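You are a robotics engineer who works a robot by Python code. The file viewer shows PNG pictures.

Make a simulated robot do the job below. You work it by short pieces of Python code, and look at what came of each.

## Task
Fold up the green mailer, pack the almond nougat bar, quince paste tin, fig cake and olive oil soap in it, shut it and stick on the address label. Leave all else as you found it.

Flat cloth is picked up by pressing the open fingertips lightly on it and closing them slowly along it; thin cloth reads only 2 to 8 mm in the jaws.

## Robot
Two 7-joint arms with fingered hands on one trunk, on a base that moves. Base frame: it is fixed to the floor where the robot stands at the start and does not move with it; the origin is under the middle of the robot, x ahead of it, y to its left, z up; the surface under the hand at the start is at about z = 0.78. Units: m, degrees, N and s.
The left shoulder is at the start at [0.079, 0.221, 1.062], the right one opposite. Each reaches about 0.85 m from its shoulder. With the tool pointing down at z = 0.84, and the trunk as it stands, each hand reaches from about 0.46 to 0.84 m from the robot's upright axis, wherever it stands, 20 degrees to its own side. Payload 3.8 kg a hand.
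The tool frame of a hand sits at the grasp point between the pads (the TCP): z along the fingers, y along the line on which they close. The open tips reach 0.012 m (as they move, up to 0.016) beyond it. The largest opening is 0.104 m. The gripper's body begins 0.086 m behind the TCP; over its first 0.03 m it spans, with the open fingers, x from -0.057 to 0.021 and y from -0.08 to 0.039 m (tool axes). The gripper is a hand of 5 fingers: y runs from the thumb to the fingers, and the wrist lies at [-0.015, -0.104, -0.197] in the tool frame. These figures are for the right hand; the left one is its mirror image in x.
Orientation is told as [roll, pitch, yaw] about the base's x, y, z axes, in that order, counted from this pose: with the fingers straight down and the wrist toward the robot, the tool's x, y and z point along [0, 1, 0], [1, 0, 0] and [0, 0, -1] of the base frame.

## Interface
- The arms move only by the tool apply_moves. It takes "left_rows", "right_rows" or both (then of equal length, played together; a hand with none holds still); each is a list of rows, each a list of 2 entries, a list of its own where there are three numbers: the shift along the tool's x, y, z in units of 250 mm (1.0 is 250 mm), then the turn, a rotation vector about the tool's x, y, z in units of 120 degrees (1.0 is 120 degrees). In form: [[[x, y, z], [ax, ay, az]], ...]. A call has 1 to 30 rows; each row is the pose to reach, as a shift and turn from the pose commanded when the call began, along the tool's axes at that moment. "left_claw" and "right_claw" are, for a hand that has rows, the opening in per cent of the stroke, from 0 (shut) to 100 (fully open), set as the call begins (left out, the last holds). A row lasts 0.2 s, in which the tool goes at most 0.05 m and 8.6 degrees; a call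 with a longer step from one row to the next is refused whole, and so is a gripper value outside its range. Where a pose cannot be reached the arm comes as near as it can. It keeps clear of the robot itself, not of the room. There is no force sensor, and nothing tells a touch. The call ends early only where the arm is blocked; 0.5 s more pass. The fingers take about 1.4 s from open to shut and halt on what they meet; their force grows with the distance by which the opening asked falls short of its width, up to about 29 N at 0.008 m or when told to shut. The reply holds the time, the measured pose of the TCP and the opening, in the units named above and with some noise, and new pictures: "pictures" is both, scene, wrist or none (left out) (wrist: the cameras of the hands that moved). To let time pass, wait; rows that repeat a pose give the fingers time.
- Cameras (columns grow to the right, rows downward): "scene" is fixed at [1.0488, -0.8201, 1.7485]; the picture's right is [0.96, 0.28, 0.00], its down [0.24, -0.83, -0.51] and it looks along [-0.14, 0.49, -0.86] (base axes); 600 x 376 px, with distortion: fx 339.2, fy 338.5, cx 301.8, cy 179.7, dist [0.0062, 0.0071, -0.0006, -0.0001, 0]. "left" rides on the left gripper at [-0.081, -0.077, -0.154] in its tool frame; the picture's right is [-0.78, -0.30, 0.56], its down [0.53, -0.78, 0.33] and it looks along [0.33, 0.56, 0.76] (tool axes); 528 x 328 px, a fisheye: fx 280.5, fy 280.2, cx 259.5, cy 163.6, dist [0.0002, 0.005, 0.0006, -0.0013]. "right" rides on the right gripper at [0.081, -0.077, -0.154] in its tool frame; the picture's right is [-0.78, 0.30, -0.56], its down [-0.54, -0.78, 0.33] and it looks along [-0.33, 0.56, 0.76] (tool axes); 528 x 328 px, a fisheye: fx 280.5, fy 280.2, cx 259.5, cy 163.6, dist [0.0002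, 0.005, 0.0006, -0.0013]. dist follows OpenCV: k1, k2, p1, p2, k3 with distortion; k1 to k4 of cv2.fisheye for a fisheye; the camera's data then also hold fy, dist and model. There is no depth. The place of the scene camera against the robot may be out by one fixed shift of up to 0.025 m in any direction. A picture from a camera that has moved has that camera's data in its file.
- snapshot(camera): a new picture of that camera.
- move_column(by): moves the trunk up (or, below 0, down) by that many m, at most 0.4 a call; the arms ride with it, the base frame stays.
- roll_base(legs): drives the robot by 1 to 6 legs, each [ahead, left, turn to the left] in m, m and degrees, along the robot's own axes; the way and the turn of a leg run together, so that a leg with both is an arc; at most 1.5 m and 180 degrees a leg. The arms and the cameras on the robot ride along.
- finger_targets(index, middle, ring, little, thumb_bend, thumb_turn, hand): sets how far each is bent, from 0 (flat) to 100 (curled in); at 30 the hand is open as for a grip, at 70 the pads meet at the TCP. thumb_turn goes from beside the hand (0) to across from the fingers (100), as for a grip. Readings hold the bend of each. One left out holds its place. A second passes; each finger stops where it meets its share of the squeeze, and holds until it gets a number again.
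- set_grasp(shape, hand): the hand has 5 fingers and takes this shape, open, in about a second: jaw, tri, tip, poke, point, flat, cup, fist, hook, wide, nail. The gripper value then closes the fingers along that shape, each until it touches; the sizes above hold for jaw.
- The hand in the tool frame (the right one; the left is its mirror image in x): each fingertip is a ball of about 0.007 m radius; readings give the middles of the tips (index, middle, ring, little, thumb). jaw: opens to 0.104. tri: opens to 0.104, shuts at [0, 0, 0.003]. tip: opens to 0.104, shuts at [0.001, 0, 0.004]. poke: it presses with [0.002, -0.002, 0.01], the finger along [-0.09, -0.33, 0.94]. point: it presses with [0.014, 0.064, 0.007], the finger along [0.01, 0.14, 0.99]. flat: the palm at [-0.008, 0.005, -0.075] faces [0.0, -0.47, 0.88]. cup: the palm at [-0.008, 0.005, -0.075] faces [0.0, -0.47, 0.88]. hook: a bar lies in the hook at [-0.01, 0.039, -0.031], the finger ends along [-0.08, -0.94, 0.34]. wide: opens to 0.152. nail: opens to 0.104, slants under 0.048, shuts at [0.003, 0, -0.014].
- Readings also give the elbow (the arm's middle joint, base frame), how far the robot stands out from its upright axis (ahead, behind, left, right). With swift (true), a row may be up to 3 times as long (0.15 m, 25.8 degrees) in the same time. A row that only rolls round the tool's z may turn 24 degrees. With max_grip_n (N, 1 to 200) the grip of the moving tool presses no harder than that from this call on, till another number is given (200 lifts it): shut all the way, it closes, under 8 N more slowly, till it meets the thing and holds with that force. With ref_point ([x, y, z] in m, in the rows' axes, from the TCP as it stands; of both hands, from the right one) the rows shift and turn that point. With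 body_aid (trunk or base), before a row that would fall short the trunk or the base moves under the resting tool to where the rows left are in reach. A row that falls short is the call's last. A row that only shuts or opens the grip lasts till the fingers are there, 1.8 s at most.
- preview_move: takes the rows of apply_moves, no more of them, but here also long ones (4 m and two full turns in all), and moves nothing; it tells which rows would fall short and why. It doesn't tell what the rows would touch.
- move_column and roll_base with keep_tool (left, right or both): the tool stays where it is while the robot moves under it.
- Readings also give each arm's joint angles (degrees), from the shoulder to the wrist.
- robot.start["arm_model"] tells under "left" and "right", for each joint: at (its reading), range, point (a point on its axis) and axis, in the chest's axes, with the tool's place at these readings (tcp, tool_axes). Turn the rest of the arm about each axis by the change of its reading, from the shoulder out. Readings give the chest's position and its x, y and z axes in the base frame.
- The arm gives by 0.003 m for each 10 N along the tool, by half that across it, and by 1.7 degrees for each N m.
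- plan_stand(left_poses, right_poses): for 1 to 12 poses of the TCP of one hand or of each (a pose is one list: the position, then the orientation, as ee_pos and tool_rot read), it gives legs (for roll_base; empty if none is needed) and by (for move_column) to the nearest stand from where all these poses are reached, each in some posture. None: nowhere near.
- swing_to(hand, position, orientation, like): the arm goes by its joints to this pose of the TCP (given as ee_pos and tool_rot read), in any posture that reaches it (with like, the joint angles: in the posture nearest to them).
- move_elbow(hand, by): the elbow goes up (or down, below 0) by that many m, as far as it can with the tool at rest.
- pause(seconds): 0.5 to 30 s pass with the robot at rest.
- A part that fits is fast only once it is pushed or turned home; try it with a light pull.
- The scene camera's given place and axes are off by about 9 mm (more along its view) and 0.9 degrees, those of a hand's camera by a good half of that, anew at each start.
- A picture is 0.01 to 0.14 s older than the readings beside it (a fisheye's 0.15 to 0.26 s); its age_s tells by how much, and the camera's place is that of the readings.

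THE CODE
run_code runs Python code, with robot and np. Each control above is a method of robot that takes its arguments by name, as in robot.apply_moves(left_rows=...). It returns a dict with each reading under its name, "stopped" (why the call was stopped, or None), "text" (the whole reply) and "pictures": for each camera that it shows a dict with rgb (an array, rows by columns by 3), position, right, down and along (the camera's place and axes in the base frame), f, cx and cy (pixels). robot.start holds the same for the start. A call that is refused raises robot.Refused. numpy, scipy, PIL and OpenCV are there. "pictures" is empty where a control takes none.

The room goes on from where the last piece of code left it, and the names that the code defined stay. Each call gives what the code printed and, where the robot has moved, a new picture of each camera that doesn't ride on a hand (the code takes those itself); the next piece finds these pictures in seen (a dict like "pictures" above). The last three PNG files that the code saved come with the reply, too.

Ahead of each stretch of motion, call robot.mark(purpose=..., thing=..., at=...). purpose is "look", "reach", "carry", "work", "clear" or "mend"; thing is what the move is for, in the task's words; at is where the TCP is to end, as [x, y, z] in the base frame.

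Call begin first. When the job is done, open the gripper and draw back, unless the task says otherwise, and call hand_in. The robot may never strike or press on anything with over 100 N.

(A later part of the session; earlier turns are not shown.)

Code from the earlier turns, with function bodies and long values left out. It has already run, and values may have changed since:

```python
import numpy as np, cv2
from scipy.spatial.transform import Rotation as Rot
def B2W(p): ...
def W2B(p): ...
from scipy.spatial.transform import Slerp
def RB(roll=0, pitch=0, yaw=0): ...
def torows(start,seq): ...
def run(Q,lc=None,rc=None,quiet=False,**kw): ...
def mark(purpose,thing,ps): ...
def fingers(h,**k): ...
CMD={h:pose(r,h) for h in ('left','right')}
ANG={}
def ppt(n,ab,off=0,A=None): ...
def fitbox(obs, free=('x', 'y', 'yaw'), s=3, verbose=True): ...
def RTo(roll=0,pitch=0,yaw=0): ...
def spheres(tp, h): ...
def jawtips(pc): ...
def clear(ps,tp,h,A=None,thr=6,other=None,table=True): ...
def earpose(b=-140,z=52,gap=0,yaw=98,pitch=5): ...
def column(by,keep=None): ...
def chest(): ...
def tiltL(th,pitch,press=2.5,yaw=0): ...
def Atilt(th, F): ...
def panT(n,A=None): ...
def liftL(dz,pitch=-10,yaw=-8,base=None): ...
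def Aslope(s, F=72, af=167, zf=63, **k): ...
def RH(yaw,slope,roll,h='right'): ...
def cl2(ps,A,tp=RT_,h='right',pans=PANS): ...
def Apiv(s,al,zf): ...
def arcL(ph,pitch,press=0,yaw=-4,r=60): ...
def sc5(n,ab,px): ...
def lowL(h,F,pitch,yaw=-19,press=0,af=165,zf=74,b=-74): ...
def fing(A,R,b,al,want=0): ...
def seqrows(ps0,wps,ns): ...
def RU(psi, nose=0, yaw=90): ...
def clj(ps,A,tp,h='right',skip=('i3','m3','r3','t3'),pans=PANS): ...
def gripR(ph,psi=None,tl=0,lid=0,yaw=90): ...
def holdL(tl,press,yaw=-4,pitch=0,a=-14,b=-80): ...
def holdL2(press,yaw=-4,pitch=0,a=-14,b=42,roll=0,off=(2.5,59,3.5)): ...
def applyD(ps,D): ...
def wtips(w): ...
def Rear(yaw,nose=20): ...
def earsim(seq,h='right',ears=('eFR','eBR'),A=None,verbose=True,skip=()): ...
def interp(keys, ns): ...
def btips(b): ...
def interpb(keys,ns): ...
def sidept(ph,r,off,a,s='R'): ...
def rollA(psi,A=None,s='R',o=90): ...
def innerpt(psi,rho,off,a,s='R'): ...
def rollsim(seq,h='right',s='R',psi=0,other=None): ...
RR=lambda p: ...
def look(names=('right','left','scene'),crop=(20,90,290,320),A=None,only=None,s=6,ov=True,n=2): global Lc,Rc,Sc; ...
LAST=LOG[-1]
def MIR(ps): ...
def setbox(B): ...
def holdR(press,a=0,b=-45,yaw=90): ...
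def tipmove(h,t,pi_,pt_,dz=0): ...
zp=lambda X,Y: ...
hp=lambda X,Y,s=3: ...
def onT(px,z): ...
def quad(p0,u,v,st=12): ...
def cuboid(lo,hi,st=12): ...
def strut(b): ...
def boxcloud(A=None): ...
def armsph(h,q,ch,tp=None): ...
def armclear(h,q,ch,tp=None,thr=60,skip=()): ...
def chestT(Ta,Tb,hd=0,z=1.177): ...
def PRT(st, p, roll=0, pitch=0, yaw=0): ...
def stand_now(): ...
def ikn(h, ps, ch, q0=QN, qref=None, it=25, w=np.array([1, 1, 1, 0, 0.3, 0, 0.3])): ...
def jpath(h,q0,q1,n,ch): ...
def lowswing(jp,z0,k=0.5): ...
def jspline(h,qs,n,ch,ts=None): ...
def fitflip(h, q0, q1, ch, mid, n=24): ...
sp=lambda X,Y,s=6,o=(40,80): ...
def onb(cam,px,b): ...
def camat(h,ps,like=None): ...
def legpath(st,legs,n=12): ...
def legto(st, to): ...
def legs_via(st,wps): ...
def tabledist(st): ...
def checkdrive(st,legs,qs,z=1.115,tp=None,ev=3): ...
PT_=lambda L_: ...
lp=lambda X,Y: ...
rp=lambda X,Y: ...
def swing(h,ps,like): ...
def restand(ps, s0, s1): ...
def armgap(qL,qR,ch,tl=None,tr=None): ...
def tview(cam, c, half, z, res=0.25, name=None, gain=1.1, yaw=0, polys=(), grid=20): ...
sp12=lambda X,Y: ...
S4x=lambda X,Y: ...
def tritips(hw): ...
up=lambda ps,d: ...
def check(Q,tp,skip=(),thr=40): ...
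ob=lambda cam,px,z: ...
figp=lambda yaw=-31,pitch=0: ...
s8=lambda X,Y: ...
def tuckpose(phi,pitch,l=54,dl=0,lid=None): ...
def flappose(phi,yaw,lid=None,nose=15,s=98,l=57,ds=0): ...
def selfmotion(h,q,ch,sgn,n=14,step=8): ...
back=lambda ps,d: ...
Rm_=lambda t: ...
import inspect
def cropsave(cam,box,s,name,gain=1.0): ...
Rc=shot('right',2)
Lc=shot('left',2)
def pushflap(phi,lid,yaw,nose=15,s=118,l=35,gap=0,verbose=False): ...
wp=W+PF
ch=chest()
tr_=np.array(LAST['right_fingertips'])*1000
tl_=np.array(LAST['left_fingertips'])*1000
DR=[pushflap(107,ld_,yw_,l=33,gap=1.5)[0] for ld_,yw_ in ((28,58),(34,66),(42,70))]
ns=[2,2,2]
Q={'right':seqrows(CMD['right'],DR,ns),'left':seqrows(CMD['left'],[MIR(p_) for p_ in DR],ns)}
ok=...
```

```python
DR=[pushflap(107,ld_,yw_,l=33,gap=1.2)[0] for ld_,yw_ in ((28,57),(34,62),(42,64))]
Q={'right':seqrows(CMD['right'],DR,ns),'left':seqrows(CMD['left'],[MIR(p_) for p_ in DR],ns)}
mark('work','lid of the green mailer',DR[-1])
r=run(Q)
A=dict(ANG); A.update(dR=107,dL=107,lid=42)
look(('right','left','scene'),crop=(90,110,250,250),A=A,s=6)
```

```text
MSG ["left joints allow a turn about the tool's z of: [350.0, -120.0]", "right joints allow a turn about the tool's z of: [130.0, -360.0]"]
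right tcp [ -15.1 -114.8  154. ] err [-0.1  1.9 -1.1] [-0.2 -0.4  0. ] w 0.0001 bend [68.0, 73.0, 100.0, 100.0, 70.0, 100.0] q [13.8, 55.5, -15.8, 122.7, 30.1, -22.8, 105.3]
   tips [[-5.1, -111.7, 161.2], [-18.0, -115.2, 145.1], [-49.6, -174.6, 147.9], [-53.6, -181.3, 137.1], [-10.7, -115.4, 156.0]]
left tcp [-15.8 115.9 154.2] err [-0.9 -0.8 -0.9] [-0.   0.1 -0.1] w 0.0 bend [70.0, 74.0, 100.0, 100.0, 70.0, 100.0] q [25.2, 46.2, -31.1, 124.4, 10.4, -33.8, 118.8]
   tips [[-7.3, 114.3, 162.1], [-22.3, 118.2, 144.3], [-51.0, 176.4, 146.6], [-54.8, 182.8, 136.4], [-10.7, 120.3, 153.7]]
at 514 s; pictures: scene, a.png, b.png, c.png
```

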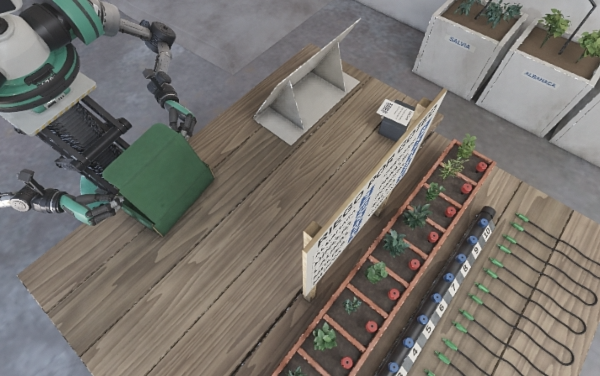

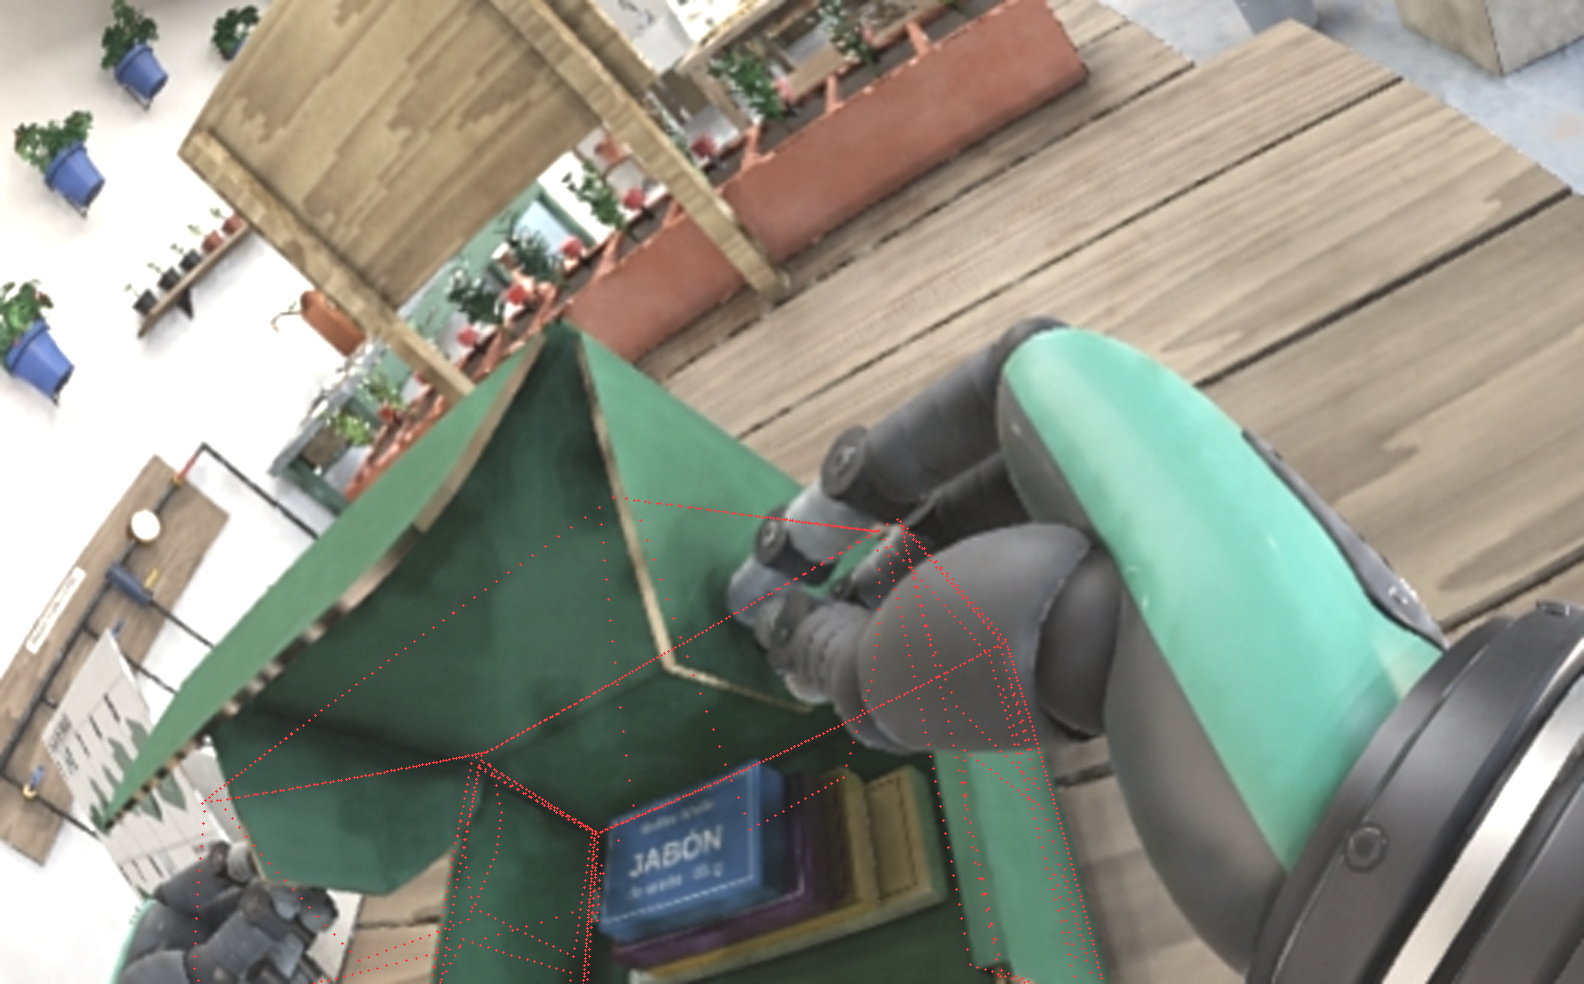

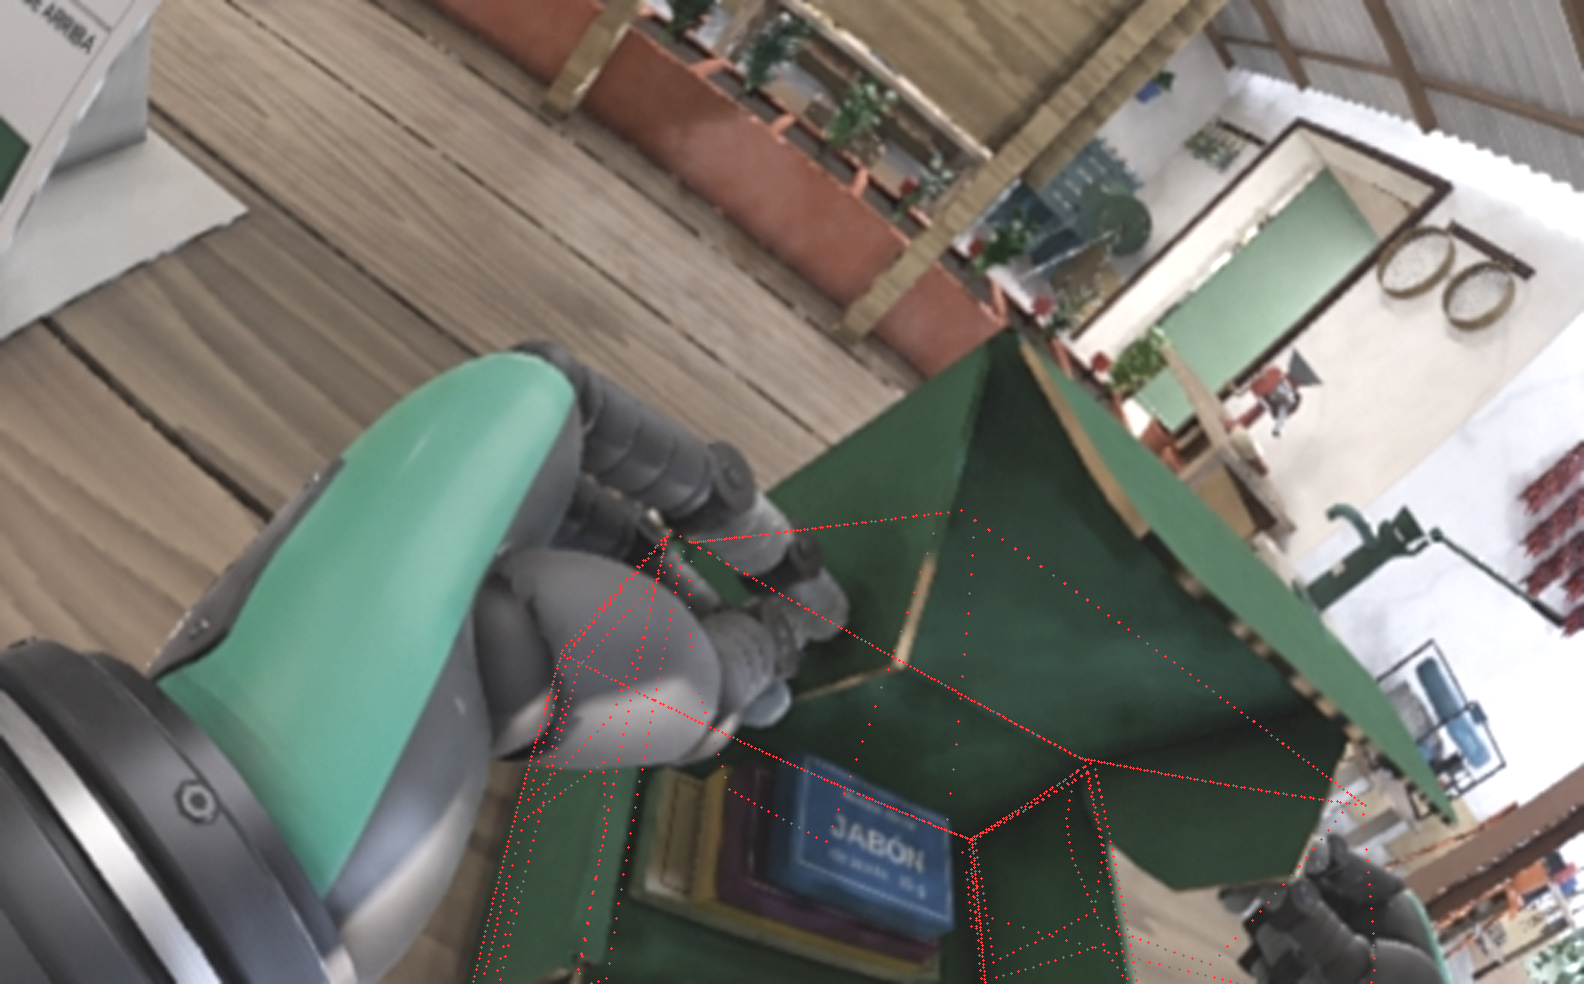

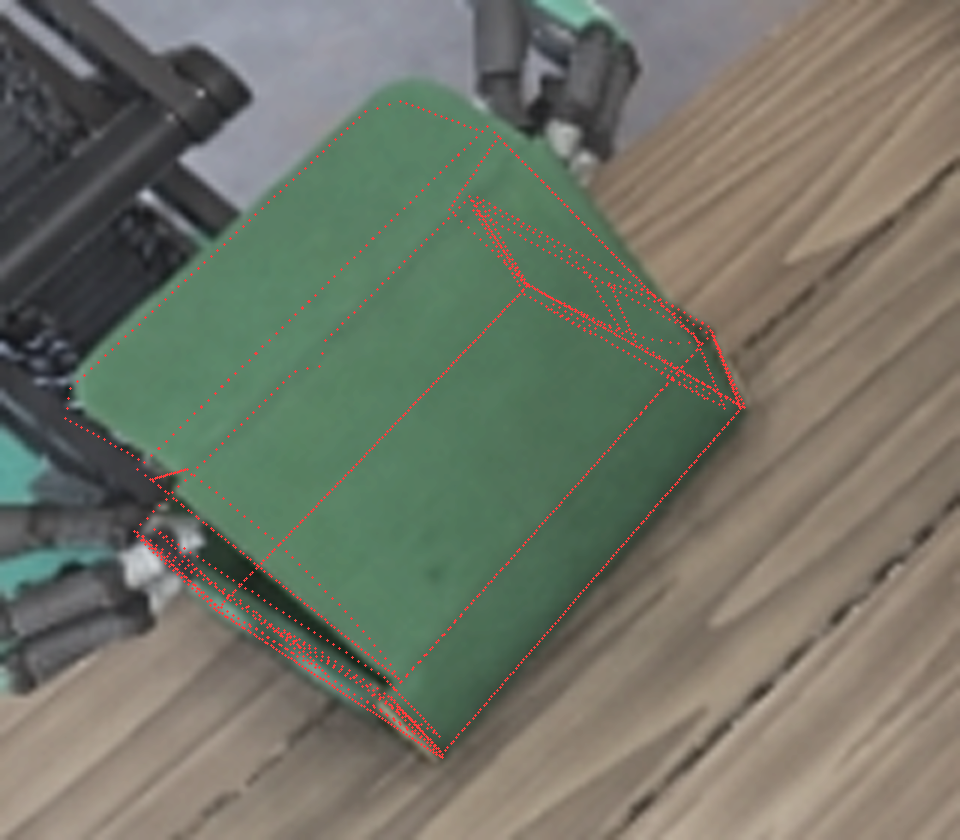

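```python
print([j['range'] for j in robot.start['arm_model']['left']['joints']] if isinstance(robot.start['arm_model']['left'],dict) and 'joints' in robot.start['arm_model']['left'] else robot.start['arm_model']['left'])
obs=[(Rc,'lid',(317,-112),(562,318)),(Rc,'dR',(286,-187),(668,668)),(Lc,'lid',(317,112),(1005,330)),(Lc,'dL',(286,187),(902,665)),(Rc,'tuck',(380,-108),(425,530)),(Lc,'tuck',(380,108),(1142,535))]
fitbox(obs,free=('lid','dR','dL','tuck'))
print(np.round(W2B(np.array(chest()[0] if isinstance(chest(),tuple) else [0,0,0]))*1000), stand_now())
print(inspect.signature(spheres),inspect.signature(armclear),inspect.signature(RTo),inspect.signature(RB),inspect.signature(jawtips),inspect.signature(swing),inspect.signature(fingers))
```

```text
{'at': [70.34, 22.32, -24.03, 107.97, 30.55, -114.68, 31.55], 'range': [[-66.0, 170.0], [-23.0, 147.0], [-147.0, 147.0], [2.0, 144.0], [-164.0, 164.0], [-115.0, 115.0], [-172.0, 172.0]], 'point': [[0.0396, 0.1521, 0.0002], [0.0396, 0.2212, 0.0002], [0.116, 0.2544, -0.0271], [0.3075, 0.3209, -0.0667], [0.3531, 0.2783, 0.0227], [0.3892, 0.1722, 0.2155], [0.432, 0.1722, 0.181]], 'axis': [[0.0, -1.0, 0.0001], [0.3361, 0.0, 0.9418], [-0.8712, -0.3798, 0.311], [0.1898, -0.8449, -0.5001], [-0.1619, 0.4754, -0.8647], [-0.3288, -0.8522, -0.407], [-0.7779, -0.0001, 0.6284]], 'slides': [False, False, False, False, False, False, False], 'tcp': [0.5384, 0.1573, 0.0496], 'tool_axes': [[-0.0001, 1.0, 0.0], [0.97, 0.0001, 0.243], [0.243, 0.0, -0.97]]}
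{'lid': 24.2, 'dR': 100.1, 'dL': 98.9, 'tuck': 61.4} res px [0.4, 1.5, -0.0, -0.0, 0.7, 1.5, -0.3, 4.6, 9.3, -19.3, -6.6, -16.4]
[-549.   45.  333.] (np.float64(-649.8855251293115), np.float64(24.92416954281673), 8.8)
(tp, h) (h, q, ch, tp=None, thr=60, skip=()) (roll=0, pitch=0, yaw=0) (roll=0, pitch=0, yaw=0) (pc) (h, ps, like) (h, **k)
at 514 s; pictures: none, as the robot has not moved
```

```python
ANG.update(tuck=66)
RBW=np.array([B2W(e_)-B2W(np.zeros(3)) for e_ in np.eye(3)]).T   # box->world
def Rstr(beta,nu,el):
    # left hand; el = elevation of the lid normal that the hand is matched to
    e=np.radians(el); n=np.array([np.cos(e),0,np.sin(e)]); d=np.array([-np.sin(e),0,np.cos(e)]); b=np.array([0,1.,0])
    be=np.radians(beta); y=n*np.cos(be)-b*np.sin(be); z0=-b*np.cos(be)-n*np.sin(be)
    v=np.radians(nu); z=z0*np.cos(v)-d*np.sin(v); x=np.cross(y,z)
    return np.array([x,y,z]).T
def tipsL(hw):
    t=tritips(hw).copy(); t[:,0]*=-1; return t
def straddle(Rb_,lid,phi=102,hw=25,s=120,gapF=0,out=0,verbose=False):
    A=dict(ANG); A.update(lid=lid,dL=phi)
    tb=tipsL(hw)@Rb_.T
    pl=ppt('lid',(163+s,100),0,A); nl=ppt('lid',(163+s,100),1,A)-pl; dl=ppt('lid',(164+s,100),0,A)-pl
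    if nl[0]<0: nl=-nl
    pf=ppt('dL',(163+s,140),0,A); nf=ppt('dL',(163+s,140),1,A)-pf
    if nf[1]<0: nf=-nf
    el=ppt('dL',(163+s,141),0,A)-pf
    k=int(np.argmin(tb[:2]@nl))
    M=np.array([nl,nf,dl]); rhs=np.array([pl@nl+8.5+gapF-tb[k]@nl, pf@nf+9.5-tb[4]@nf, pl@dl-(tb[k]+tb[4])@dl/2])
    p=np.linalg.solve(M,rhs)+np.array([0,out,0])
    if verbose: print('    fingers s,b,gap',[(round(s+(p+t-pl)@dl),round((p+t)[1]),round((p+t-pl)@nl-8.5)) for t in tb[:2]],'thumb s,l,z',round(s+(p+tb[4]-pf)@dl),round(28+(p+tb[4]-pf)@el),round((p+tb[4])[2]))
    return (B2W(p/1000),RBW@Rb_),A
ch=chest()
qL=np.array(LAST['left_joint angles'])
Rnow=RBW.T@CMD['left'][1]
for beta in (25,35):
  for nu in (20,40,60,80):
    Rb_=Rstr(beta,nu,30)
    ang=np.degrees(np.linalg.norm(Rot.from_matrix(Rnow.T@Rb_).as_rotvec()))
    print('beta',beta,'nu',nu,'turn',round(ang))
    for ld_,el_ in ((24,30),(52,42)):
        ps_,A_=straddle(Rstr(beta,nu,el_),ld_,verbose=True)
        print('   ',ld_,np.round(W2B(ps_[0])*1000),ikn('left',ps_,ch,qL,qL,it=60),{k_:v_ for k_,v_ in clear(ps_,tipsL(25),'left',A_,thr=8).items()})
```

```text
beta 25 nu 20 turn 59
    fingers s,b,gap [(128, 90, 0), (112, 96, 5)] thumb s,l,z 112 32 179
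    24 [ 34. 107. 192.] (0, 0, [60, 38, -41, 79, -54, 50, 159]) {'i3-lid': 5, 'm3-lid': 0, 't3-dL': 0}
    fingers s,b,gap [(122, 90, 0), (105, 95, 1)] thumb s,l,z 118 35 137
    52 [-11. 107. 154.] (0, 0, [48, 45, -40, 91, -46, 42, 140]) {'i3-lid': 1, 'm3-lid': 0, 't3-dL': 0}
beta 25 nu 40 turn 63
    fingers s,b,gap [(127, 88, 0), (114, 98, 7)] thumb s,l,z 113 31 180
    24 [ 34. 107. 194.] (0, 0, [83, 53, -74, 94, -58, 27, 169]) {'i3-lid': 7, 'r1-lid': 7, 'm3-lid': 0, 'r2-lid': 5, 'r1-dL': 7, 't3-dL': 0, 'r2-dL': 5}
    fingers s,b,gap [(121, 88, 0), (107, 98, 3)] thumb s,l,z 119 33 138
    52 [-12. 107. 156.] (0, 0, [44, 50, -38, 108, -84, 28, 166]) {'i3-lid': 3, 'm3-lid': 0, 'r2-lid': 5, 't3-dL': 0, 'r2-dL': 5}
beta 25 nu 60 turn 73
    fingers s,b,gap [(125, 86, 0), (118, 100, 8)] thumb s,l,z 115 31 181
    24 [ 33. 106. 196.] (0, 0, [54, 37, -32, 106, 58, -54, 15]) {'l2-lid': 3, 'r1-lid': -1, 'i3-lid': 8, 'r2-lid': -5, 'l1-lid': 3, 'm3-lid': 0, 'l2-tuck': 1, 'r1-tuck': 2, 'r3-tuck': 0, 'r2-tuck': 0, 'l1-tuck': 7, 'l3-tuck': 1, 'l2-dL': 6, 'r1-dL': -1, 'r2-dL': -3, 't3-dL': 0, 'l1-dL': 6}
    fingers s,b,gap [(120, 86, 0), (110, 100, 5)] thumb s,l,z 120 32 140
    52 [-13. 106. 158.] (0, 0, [45, 52, -41, 120, 42, -32, 28]) {'l2-lid': 1, 'r1-lid': 4, 'i3-lid': 6, 'r2-lid': -4, 'l1-lid': 7, 'm3-lid': 0, 'l2-tuck': 3, 'r3-tuck': 1, 'l3-tuck': 3, 'r2-tuck': 0, 'l2-dL': 5, 'r1-dL': 4, 'r2-dL': -3, 't3-dL': 0, 'l1-dL': 7}
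beta 25 nu 80 turn 85
    fingers s,b,gap [(124, 86, 0), (122, 101, 8)] thumb s,l,z 116 31 183
    24 [ 32. 105. 197.] (0, 0, [57, 34, -39, 114, 32, -64, 25]) {'l2-lid': 0, 'r1-lid': -8, 'i3-lid': 8, 'r2-lid': -8, 'l1-lid': 0, 'm3-lid': 0, 'l2-tuck': -9, 'r1-tuck': -8, 'r3-tuck': -8, 'r2-tuck': -9, 't0-tuck': 1, 'l1-tuck': -2, 'l3-tuck': -7, 'l2-dL': 7, 'r1-dL': -1, 'r2-dL': -1, 't3-dL': 0, 't2-dL': 7, 'l1-dL': 6}
    fingers s,b,gap [(118, 85, 0), (114, 101, 7)] thumb s,l,z 122 32 141
    52 [-14. 105. 160.] (0, 0, [43, 44, -43, 127, 10, -52, 37]) {'l2-lid': -2, 'r1-lid': 0, 'i3-lid': 7, 'r2-lid': -7, 'l1-lid': -1, 'm3-lid': 0, 'l2-tuck': -3, 'r1-tuck': 1, 'r3-tuck': -9, 't2-tuck': 6, 'r2-tuck': -10, 't0-tuck': 5, 'l1-tuck': 0, 'l3-tuck': -3, 'l2-dL': 5, 'r1-dL': 2, 'r2-dL': -1, 't3-dL': 0, 't2-dL': 7, 'l1-dL': 4}
beta 35 nu 20 turn 68
    fingers s,b,gap [(127, 84, 0), (112, 89, 6)] thumb s,l,z 113 27 181
    24 [ 37. 104. 193.] (0, 0, [67, 32, -42, 68, -58, 64, 157]) {'i3-lid': 6, 'm3-lid': 0, 't3-dL': 0}
    fingers s,b,gap [(122, 84, 0), (105, 88, 2)] thumb s,l,z 118 30 140
    52 [ -9. 104. 156.] (0, 0, [54, 40, -40, 85, -55, 54, 145]) {'i3-lid': 2, 'm3-lid': 0, 't3-dL': 0}
beta 35 nu 40 turn 72
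    fingers s,b,gap [(126, 82, 0), (114, 91, 9)] thumb s,l,z 114 26 182
    24 [ 37. 104. 195.] (0, 0, [64, 37, -39, 85, -81, 56, 169]) {'l2-lid': 7, 'm3-lid': 0, 'r2-lid': 1, 'r2-tuck': 7, 't3-dL': 0, 'r2-dL': 1}
    fingers s,b,gap [(121, 82, 0), (107, 91, 5)] thumb s,l,z 119 28 142
    52 [ -9. 104. 159.] (0, 0, [50, 46, -37, 102, -82, 41, 160]) {'l2-lid': 8, 'r3-lid': 7, 'i3-lid': 5, 'r2-lid': 4, 'm3-lid': 0, 'r3-dL': 8, 't3-dL': 0, 'r2-dL': 4}
beta 35 nu 60 turn 81
    fingers s,b,gap [(125, 81, 0), (118, 93, 10)] thumb s,l,z 115 25 184
    24 [ 36. 103. 197.] (0, 0, [57, 32, -30, 100, 66, -62, 0]) {'l2-lid': -1, 'r1-lid': 2, 'r2-lid': -6, 'l1-lid': 2, 'm3-lid': 0, 'l2-tuck': 0, 'r1-tuck': 3, 'r3-tuck': 0, 'r2-tuck': -4, 'l1-tuck': 4, 'l3-tuck': 0, 'l2-dL': 4, 'r1-dL': 3, 'r2-dL': -3, 't3-dL': 0, 'l1-dL': 5}
    fingers s,b,gap [(120, 80, 0), (110, 93, 8)] thumb s,l,z 120 27 144
    52 [-10. 103. 161.] (0, 0, [46, 46, -36, 116, 59, -41, 5]) {'l2-lid': -1, 'r3-lid': 3, 'i3-lid': 8, 'r2-lid': -5, 'm3-lid': 0, 'l3-lid': 7, 'l2-tuck': 2, 'r3-tuck': 0, 'l3-tuck': 3, 'r2-tuck': -2, 'l2-dL': 4, 'r3-dL': 7, 't3-dL': 0, 'r2-dL': -3}
beta 35 nu 80 turn 93
    fingers s,b,gap [(123, 80, 0), (122, 94, 10)] thumb s,l,z 117 25 185
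    24 [ 35. 102. 199.] (0, 0, [59, 34, -38, 110, 41, -64, 11]) {'l2-lid': 0, 'r1-lid': -4, 'r2-lid': -7, 'l1-lid': 0, 'm3-lid': 0, 'l2-tuck': -8, 'r1-tuck': -4, 'r3-tuck': -7, 'r2-tuck': -9, 't0-tuck': 4, 'l1-tuck': -1, 'l3-tuck': -8, 'l2-dL': 8, 'r1-dL': 4, 'r2-dL': 3, 't3-dL': 0, 't2-dL': 8, 'l1-dL': 7}
    fingers s,b,gap [(119, 80, 0), (114, 94, 9)] thumb s,l,z 121 26 145
    52 [-12. 102. 162.] (0, 0, [47, 45, -43, 125, 22, -50, 23]) {'l2-lid': 0, 'r1-lid': 4, 'r2-lid': -7, 'l1-lid': 3, 'm3-lid': 0, 'l2-tuck': -1, 'r1-tuck': 5, 'r3-tuck': -8, 't2-tuck': 7, 'r2-tuck': -8, 't0-tuck': 8, 'l1-tuck': 3, 'l3-tuck': -1, 'l2-dL': 7, 'r1-dL': 8, 'r2-dL': 3, 't3-dL': 0, 't2-dL': 7, 'l1-dL': 8}
at 514 s; pictures: none, as the robot has not moved
```

```python
def spts(tp,h):
    s_=spheres(tp,h); return s_
s1=spheres(tritips(25),'left'); print(type(s1), s1[:3] if isinstance(s1,list) else list(s1.items())[:3] if isinstance(s1,dict) else s1)
for beta in (25,32,40):
  for nu in (60,70,80):
    print('beta',beta,'nu',nu)
    for ld_,el_ in ((24,28),(52,48)):
        ps_,A_=straddle(Rstr(beta,nu,el_),ld_,hw=27,verbose=True)
        print('   ',ld_,np.round(W2B(ps_[0])*1000),ikn('left',ps_,ch,qL,qL,it=60),{k_:v_ for k_,v_ in clear(ps_,tritips(27),'left',A_,thr=10).items()})
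```

```text
20.8       ],
       [  -3.04      ,  -39.5       , -123.4       ,   21.4       ],
       [  -2.6       ,  -45.        , -128.        ,   22.        ],
       [  17.        ,   10.        ,  -82.        ,   16.        ],
       [  16.96      ,    4.5       ,  -86.6       ,   16.6       ],
       [  16.92      ,   -1.        ,  -91.2       ,   17.2       ],
       [  16.88      ,   -6.5       ,  -95.8       ,   17.8       ],
       [  16.84      ,  -12.        , -100.4       ,   18.4       ],
       [  16.8       ,  -17.5       , -105.        ,   19.        ],
       [  16.76      ,  -23.        , -109.6       ,   19.6       ],
       [  16.72      ,  -28.5       , -114.2       ,   20.2       ],
       [  16.68      ,  -34.        , -118.8       ,   20.8       ],
       [  16.64      ,  -39.5       , -123.4       ,   21.4       ],
       [  16.6       ,  -45.        , -128.        ,   22.        ],
       [  41.        ,   10.        ,  -82.        ,   16.        ],
       [  40.48      ,    4.5       ,  -86.6       ,   16.6       ],
       [  39.96      ,   -1.        ,  -91.2       ,   17.2       ],
       [  39.44      ,   -6.5       ,  -95.8       ,   17.8       ],
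       [  38.92      ,  -12.        , -100.4       ,   18.4       ],
       [  38.4       ,  -17.5       , -105.        ,   19.        ],
       [  37.88      ,  -23.        , -109.6       ,   19.6       ],
       [  37.36      ,  -28.5       , -114.2       ,   20.2       ],
       [  36.84      ,  -34.        , -118.8       ,   20.8       ],
       [  36.32      ,  -39.5       , -123.4       ,   21.4       ],
       [  35.8       ,  -45.        , -128.        ,   22.        ],
       [  15.        ,  -62.        , -143.        ,   42.        ],
       [  15.        ,  -66.2       , -148.4       ,   42.3       ],
       [  15.        ,  -70.4       , -153.8       ,   42.6       ],
       [  15.        ,  -74.6       , -159.2       ,   42.9       ],
       [  15.        ,  -78.8       , -164.6       ,   43.2       ],
       [  15.        ,  -83.        , -170.        ,   43.5       ],
       [  15.        ,  -87.2       , -175.4       ,   43.8       ],
       [  15.        ,  -91.4       , -180.8       ,   44.1       ],
       [  15.        ,  -95.6       , -186.2       ,   44.4       ],
       [  15.        ,  -99.8       , -191.6       ,   44.7       ],
       [  15.        , -104.        , -197.        ,   45.        ],
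       [ -81.        ,  -77.        , -154.        ,   18.        ],
       [ -85.        ,  -85.        , -165.        ,   18.        ],
       [ -81.        ,  -85.        , -165.        ,    8.        ],
       [ -74.4       ,  -86.        , -166.5       ,    8.        ],
       [ -67.8       ,  -87.        , -168.        ,    8.        ],
       [ -61.2       ,  -88.        , -169.5       ,    8.        ],
       [ -54.6       ,  -89.        , -171.        ,    8.        ],
       [ -48.        ,  -90.        , -172.5       ,    8.        ],
       [ -41.4       ,  -91.        , -174.        ,    8.        ],
       [ -34.8       ,  -92.        , -175.5       ,    8.        ],
       [ -28.2       ,  -93.        , -177.        ,    8.        ],
       [ -21.6       ,  -94.        , -178.5       ,    8.        ],
       [ -15.        ,  -95.        , -180.        ,    8.        ]]), array(['i1', 'i1', 'i1', 'i1', 'i1', 'i1', 'i1', 'i1', 'i2', 'i2', 'i2', 'i2', 'i3', 'i3', 'i3', 'm1', 'm1', 'm1', 'm1', 'm1', 'm1', 'm1', 'm1', 'm2', 'm2',
       'm2', 'm2', 'm2', 'm3', 'm3', 'm3', 'r1', 'r1', 'r1', 'r1', 'r1', 'r1', 'r1', 'r1', 'r2', 'r2', 'r2', 'r2', 'r2', 'r3', 'r3', 'r3', 'l1', 'l1', 'l1',
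       'l1', 'l1', 'l1', 'l1', 'l2', 'l2', 'l2', 'l3', 'l3', 'l3', 't0', 't0', 't0', 't0', 't0', 't0', 't2', 't2', 't2', 't2', 't3', 't3', 't3', 'palm',
       'palm', 'palm', 'palm', 'palm', 'palm', 'palm', 'palm', 'palm', 'palm', 'palm', 'palm', 'palm', 'palm', 'palm', 'palm', 'palm', 'palm', 'palm', 'palm',
       'palm', 'palm', 'palm', 'palm', 'palm', 'palm', 'palm', 'palm', 'palm', 'palm', 'palm', 'palm', 'palm', 'wrist', 'wrist', 'wrist', 'wrist', 'wrist',
       'wrist', 'wrist', 'wrist', 'wrist', 'wrist', 'wrist', 'cam', 'cam', 'cam', 'cam', 'cam', 'cam', 'cam', 'cam', 'cam', 'cam', 'cam', 'cam', 'cam'],
      dtype='<U5'))
beta 25 nu 60
    fingers s,b,gap [(125, 84, 0), (117, 98, 7)] thumb s,l,z 115 35 180
    24 [ 31. 104. 195.] (0, 0, [54, 36, -32, 106, 59, -56, 16]) {'i3-lid': 0, 'm3-lid': 7, 't3-dL': 0}
    fingers s,b,gap [(122, 84, 0), (113, 97, 6)] thumb s,l,z 118 36 136
    52 [-14. 104. 157.] (0, 0, [45, 55, -45, 122, 30, -25, 37]) {'i3-lid': 0, 'm3-lid': 6, 't3-dL': 0}
beta 25 nu 70
    fingers s,b,gap [(124, 83, 0), (119, 98, 8)] thumb s,l,z 116 35 181
    24 [ 31. 104. 196.] (0, 0, [56, 35, -35, 110, 46, -60, 22]) {'i3-lid': 0, 'm3-lid': 8, 't2-dL': 10, 't3-dL': 0}
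    fingers s,b,gap [(121, 83, 0), (115, 98, 7)] thumb s,l,z 119 36 136
    52 [-15. 104. 157.] (0, 0, [42, 50, -43, 126, 13, -37, 42]) {'i3-lid': 0, 'm3-lid': 7, 't2-dL': 9, 't3-dL': 0}
beta 25 nu 80
    fingers s,b,gap [(123, 83, 0), (121, 99, 8)] thumb s,l,z 117 35 182
    24 [ 30. 103. 197.] (0, 0, [57, 33, -38, 113, 33, -66, 25]) {'i3-lid': 0, 'r1-lid': 9, 'm3-lid': 8, 'r2-lid': 9, 't2-tuck': 7, 't0-tuck': 0, 'r1-dL': 10, 't2-dL': 7, 't3-dL': 0, 'r2-dL': 10}
    fingers s,b,gap [(120, 83, 0), (117, 99, 7)] thumb s,l,z 120 35 137
    52 [-16. 103. 158.] (0, 0, [40, 45, -44, 128, -1, -47, 42]) {'i3-lid': 0, 'm3-lid': 7, 't2-tuck': 5, 't0-tuck': 2, 't2-dL': 7, 't3-dL': 0}
beta 32 nu 60
    fingers s,b,gap [(125, 79, 0), (117, 92, 9)] thumb s,l,z 115 31 182
    24 [ 34. 102. 196.] (0, 0, [56, 32, -30, 101, 64, -61, 5]) {'i3-lid': 0, 'm3-lid': 9, 't3-dL': 0}
    fingers s,b,gap [(122, 79, 0), (113, 92, 8)] thumb s,l,z 118 32 139
    52 [-12. 102. 159.] (0, 0, [47, 52, -43, 119, 47, -29, 16]) {'i3-lid': 0, 'm3-lid': 8, 't3-dL': 0}
beta 32 nu 70
    fingers s,b,gap [(124, 79, 0), (119, 93, 9)] thumb s,l,z 116 31 183
    24 [ 33. 102. 197.] (0, 0, [58, 34, -34, 106, 52, -62, 11]) {'i3-lid': 0, 'm3-lid': 9, 't2-dL': 10, 't3-dL': 0}
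    fingers s,b,gap [(121, 79, 0), (115, 93, 9)] thumb s,l,z 119 31 139
    52 [-13. 102. 159.] (0, 0, [45, 50, -44, 124, 24, -36, 29]) {'i3-lid': 0, 'm3-lid': 9, 't2-dL': 9, 't3-dL': 0}
beta 32 nu 80
    fingers s,b,gap [(123, 79, 0), (121, 93, 9)] thumb s,l,z 117 31 183
    24 [ 32. 101. 198.] (0, 0, [59, 33, -38, 111, 40, -66, 15]) {'r1-lid': 10, 'i2-lid': 10, 'i3-lid': 0, 'r2-lid': 8, 'm3-lid': 9, 'i2-tuck': 10, 't2-tuck': 8, 't0-tuck': 2, 't2-dL': 7, 't3-dL': 0, 'r2-dL': 9}
    fingers s,b,gap [(120, 79, 0), (117, 93, 9)] thumb s,l,z 120 31 140
    52 [-14. 101. 160.] (0, 0, [43, 46, -45, 127, 7, -45, 32]) {'i3-lid': 0, 'm3-lid': 9, 'r2-lid': 10, 't2-tuck': 6, 't0-tuck': 4, 't2-dL': 7, 't3-dL': 0, 'r2-dL': 10}
beta 40 nu 60
    fingers s,b,gap [(124, 75, 0), (117, 87, 11)] thumb s,l,z 116 25 184
    24 [ 37. 100. 197.] (0, 0, [59, 28, -28, 95, 68, -68, -6]) {'i3-lid': 0, 't3-dL': 0}
    fingers s,b,gap [(122, 75, 0), (113, 86, 10)] thumb s,l,z 118 26 143
    52 [-10. 100. 161.] (0, 0, [46, 47, -37, 117, 60, -38, -3]) {'i3-lid': 0, 'm3-lid': 10, 't3-dL': 0}
beta 40 nu 70
    fingers s,b,gap [(124, 75, 0), (119, 87, 11)] thumb s,l,z 116 25 185
    24 [ 36. 100. 198.] (0, 0, [60, 30, -32, 102, 58, -66, -1]) {'i3-lid': 0, 't3-dL': 0}
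    fingers s,b,gap [(121, 75, 0), (115, 87, 10)] thumb s,l,z 119 26 143
    52 [-11. 100. 162.] (0, 0, [48, 49, -43, 122, 38, -38, 12]) {'i3-lid': 0, 't2-dL': 9, 't3-dL': 0}
beta 40 nu 80
    fingers s,b,gap [(123, 74, 0), (121, 88, 11)] thumb s,l,z 117 25 186
    24 [ 35.  99. 199.] (0, 0, [60, 32, -37, 107, 47, -66, 4]) {'i2-lid': 9, 'i3-lid': 0, 'r2-lid': 7, 'i2-tuck': 9, 't2-tuck': 8, 't0-tuck': 5, 't2-dL': 8, 't3-dL': 0, 'r2-dL': 9}
    fingers s,b,gap [(120, 74, 0), (117, 88, 11)] thumb s,l,z 120 26 144
    52 [-12.  99. 162.] (0, 0, [46, 47, -45, 126, 18, -44, 20]) {'i3-lid': 0, 't2-tuck': 8, 't0-tuck': 7, 't2-dL': 7, 't3-dL': 0}
at 514 s; pictures: none, as the robot has not moved
```

```python
Rs0=Rstr(28,70,28)
S0,A_=straddle(Rs0,24.2,hw=27,gapF=3,verbose=True)
S0pre,_=straddle(Rs0,24.2,hw=27,gapF=6,s=130,out=32)
def slerpB(Ra,Rb_,t): return Slerp([0,1],Rot.from_matrix([Ra,Rb_]))(t).as_matrix()
Ra=CMD['left'][1]
w1=(B2W(np.array([-12,152,162])/1000),slerpB(Ra,S0[1],0.2))
w2=(B2W(np.array([10,170,188])/1000),slerpB(Ra,S0[1],0.55))
w3=(B2W(np.array([28,156,206])/1000),slerpB(Ra,S0[1],0.88))
wp=[w1,w2,w3,S0pre,S0]; ns=[3,4,4,2,4]
QL=seqrows(CMD['left'],wp,ns)
A0=dict(ANG);A0.update(dL=66)
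q=qL
for i,p_ in enumerate(QL):
    hw_=min(27,6+i*7)
    res=ikn('left',p_,ch,q,q,it=40); q=np.array(res[2])
    print(i,np.round(W2B(p_[0])*1000),res,clear(p_,tritips(hw_),'left',A0,thr=8))
pv=robot.preview_move(left_rows=torows(CMD['left'],QL)); print(pv['text'][:150])
```

```text
fingers s,b,gap [(124, 82, 3), (119, 96, 11)] thumb s,l,z 116 30 182
0 [-14. 128. 157.] (0, 0, [27, 50, -31, 124, 16, -32, 113]) {'m2-dL': -1, 'i2-dL': -2, 'i3-dL': -7, 't3-dL': 3, 't2-dL': 3, 'm3-dL': -8}
1 [-13. 140. 160.] (0, 0, [29, 54, -31, 124, 21, -30, 106]) {'i3-dL': -5, 't2-dL': 6, 'm3-dL': -1, 't3-dL': 2}
2 [-12. 152. 162.] (0, 0, [31, 57, -32, 123, 27, -28, 99]) {'t3-dL': 3}
3 [ -6. 157. 168.] (0, 0, [35, 59, -33, 121, 35, -29, 88]) {'t3-dL': 4}
4 [ -1. 161. 175.] (0, 0, [39, 59, -34, 120, 43, -30, 76]) {'t3-dL': 3}
5 [  5. 166. 182.] (0, 0, [42, 59, -34, 118, 51, -32, 64]) {}
6 [ 10. 170. 188.] (0, 0, [45, 58, -34, 116, 57, -35, 52]) {}
7 [ 14. 167. 192.] (0, 0, [48, 56, -34, 115, 59, -39, 44]) {}
8 [ 19. 163. 197.] (0, 0, [51, 53, -34, 113, 60, -44, 37]) {}
9 [ 24. 160. 202.] (0, 0, [54, 51, -35, 112, 60, -48, 30]) {}
10 [ 28. 156. 206.] (0, 0, [57, 49, -35, 110, 60, -51, 24]) {}
11 [ 31. 146. 207.] (0, 0, [59, 46, -36, 110, 59, -54, 20]) {}
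12 [ 33. 136. 208.] (0, 0, [60, 43, -37, 109, 57, -57, 17]) {'i3-lid': 6, 'i3-dL': 6}
13 [ 34. 128. 205.] (0, 0, [60, 42, -38, 109, 55, -57, 17]) {'i3-lid': 5, 'i3-dL': 6, 't3-dL': 4}
14 [ 34. 120. 202.] (0, 0, [60, 41, -39, 108, 54, -57, 18]) {'i3-lid': 5, 't2-dL': 3, 't3-dL': -4}
15 [ 34. 112. 200.] (0, 0, [61, 40, -39, 108, 52, -57, 19]) {'i3-lid': 4, 't2-dL': -6, 't3-dL': -9}
16 [ 34. 104. 197.] (0, 0, [61, 39, -40, 108, 51, -58, 20]) {'i3-lid': 3, 't2-dL': -7, 't3-dL': -6}
every row is in reach
left fingertips at the last pose, as now bent (base frame): [[0.538, -0.357, 0.977], [0.543, -0.334, 0.974], [0.541, -0.301, 1.0
at 514 s; pictures: scene
```

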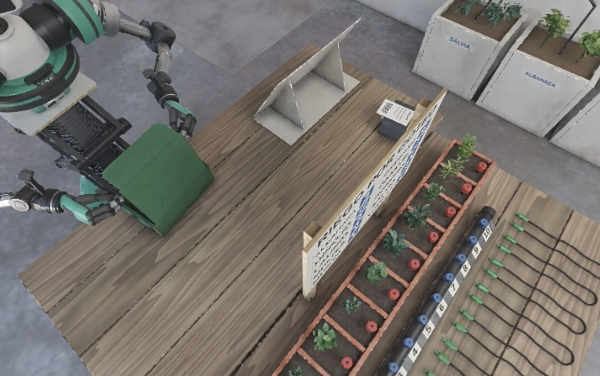

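```python
w1=(B2W(np.array([-8,162,164])/1000),slerpB(Ra,S0[1],0.2))
w2=(B2W(np.array([14,176,190])/1000),slerpB(Ra,S0[1],0.55))
w3=(B2W(np.array([31,158,206])/1000),slerpB(Ra,S0[1],0.88))
wp=[w1,w2,w3,S0pre,S0]; ns=[3,4,4,2,4]
QL=seqrows(CMD['left'],wp,ns)
mark('mend','lid and left dust flap of the green mailer',S0)
r=run({'left':QL},lc=38)
A=dict(ANG); A.update(dL=102)
look(('right','left','scene'),crop=(90,110,250,250),A=A,s=6)
```

```text
MSG ["left joints allow a turn about the tool's z of: [180.0, -150.0]"]
left tcp [ 35.  103.5 197.6] err [ 0.9 -0.1  0.3] [-0.1  0.4 -0.3] w 0.0419 bend [55.0, 55.0, 95.0, 96.0, 53.0, 100.0] q [84.0, 50.5, -68.8, 107.9, 58.8, -43.0, 32.8]
   tips [[52.6, 82.0, 205.2], [61.9, 97.7, 203.7], [27.7, 143.6, 241.8], [30.9, 156.0, 247.7], [13.8, 117.0, 182.5]]
at 517 s; pictures: scene, a.png, b.png, c.png
```

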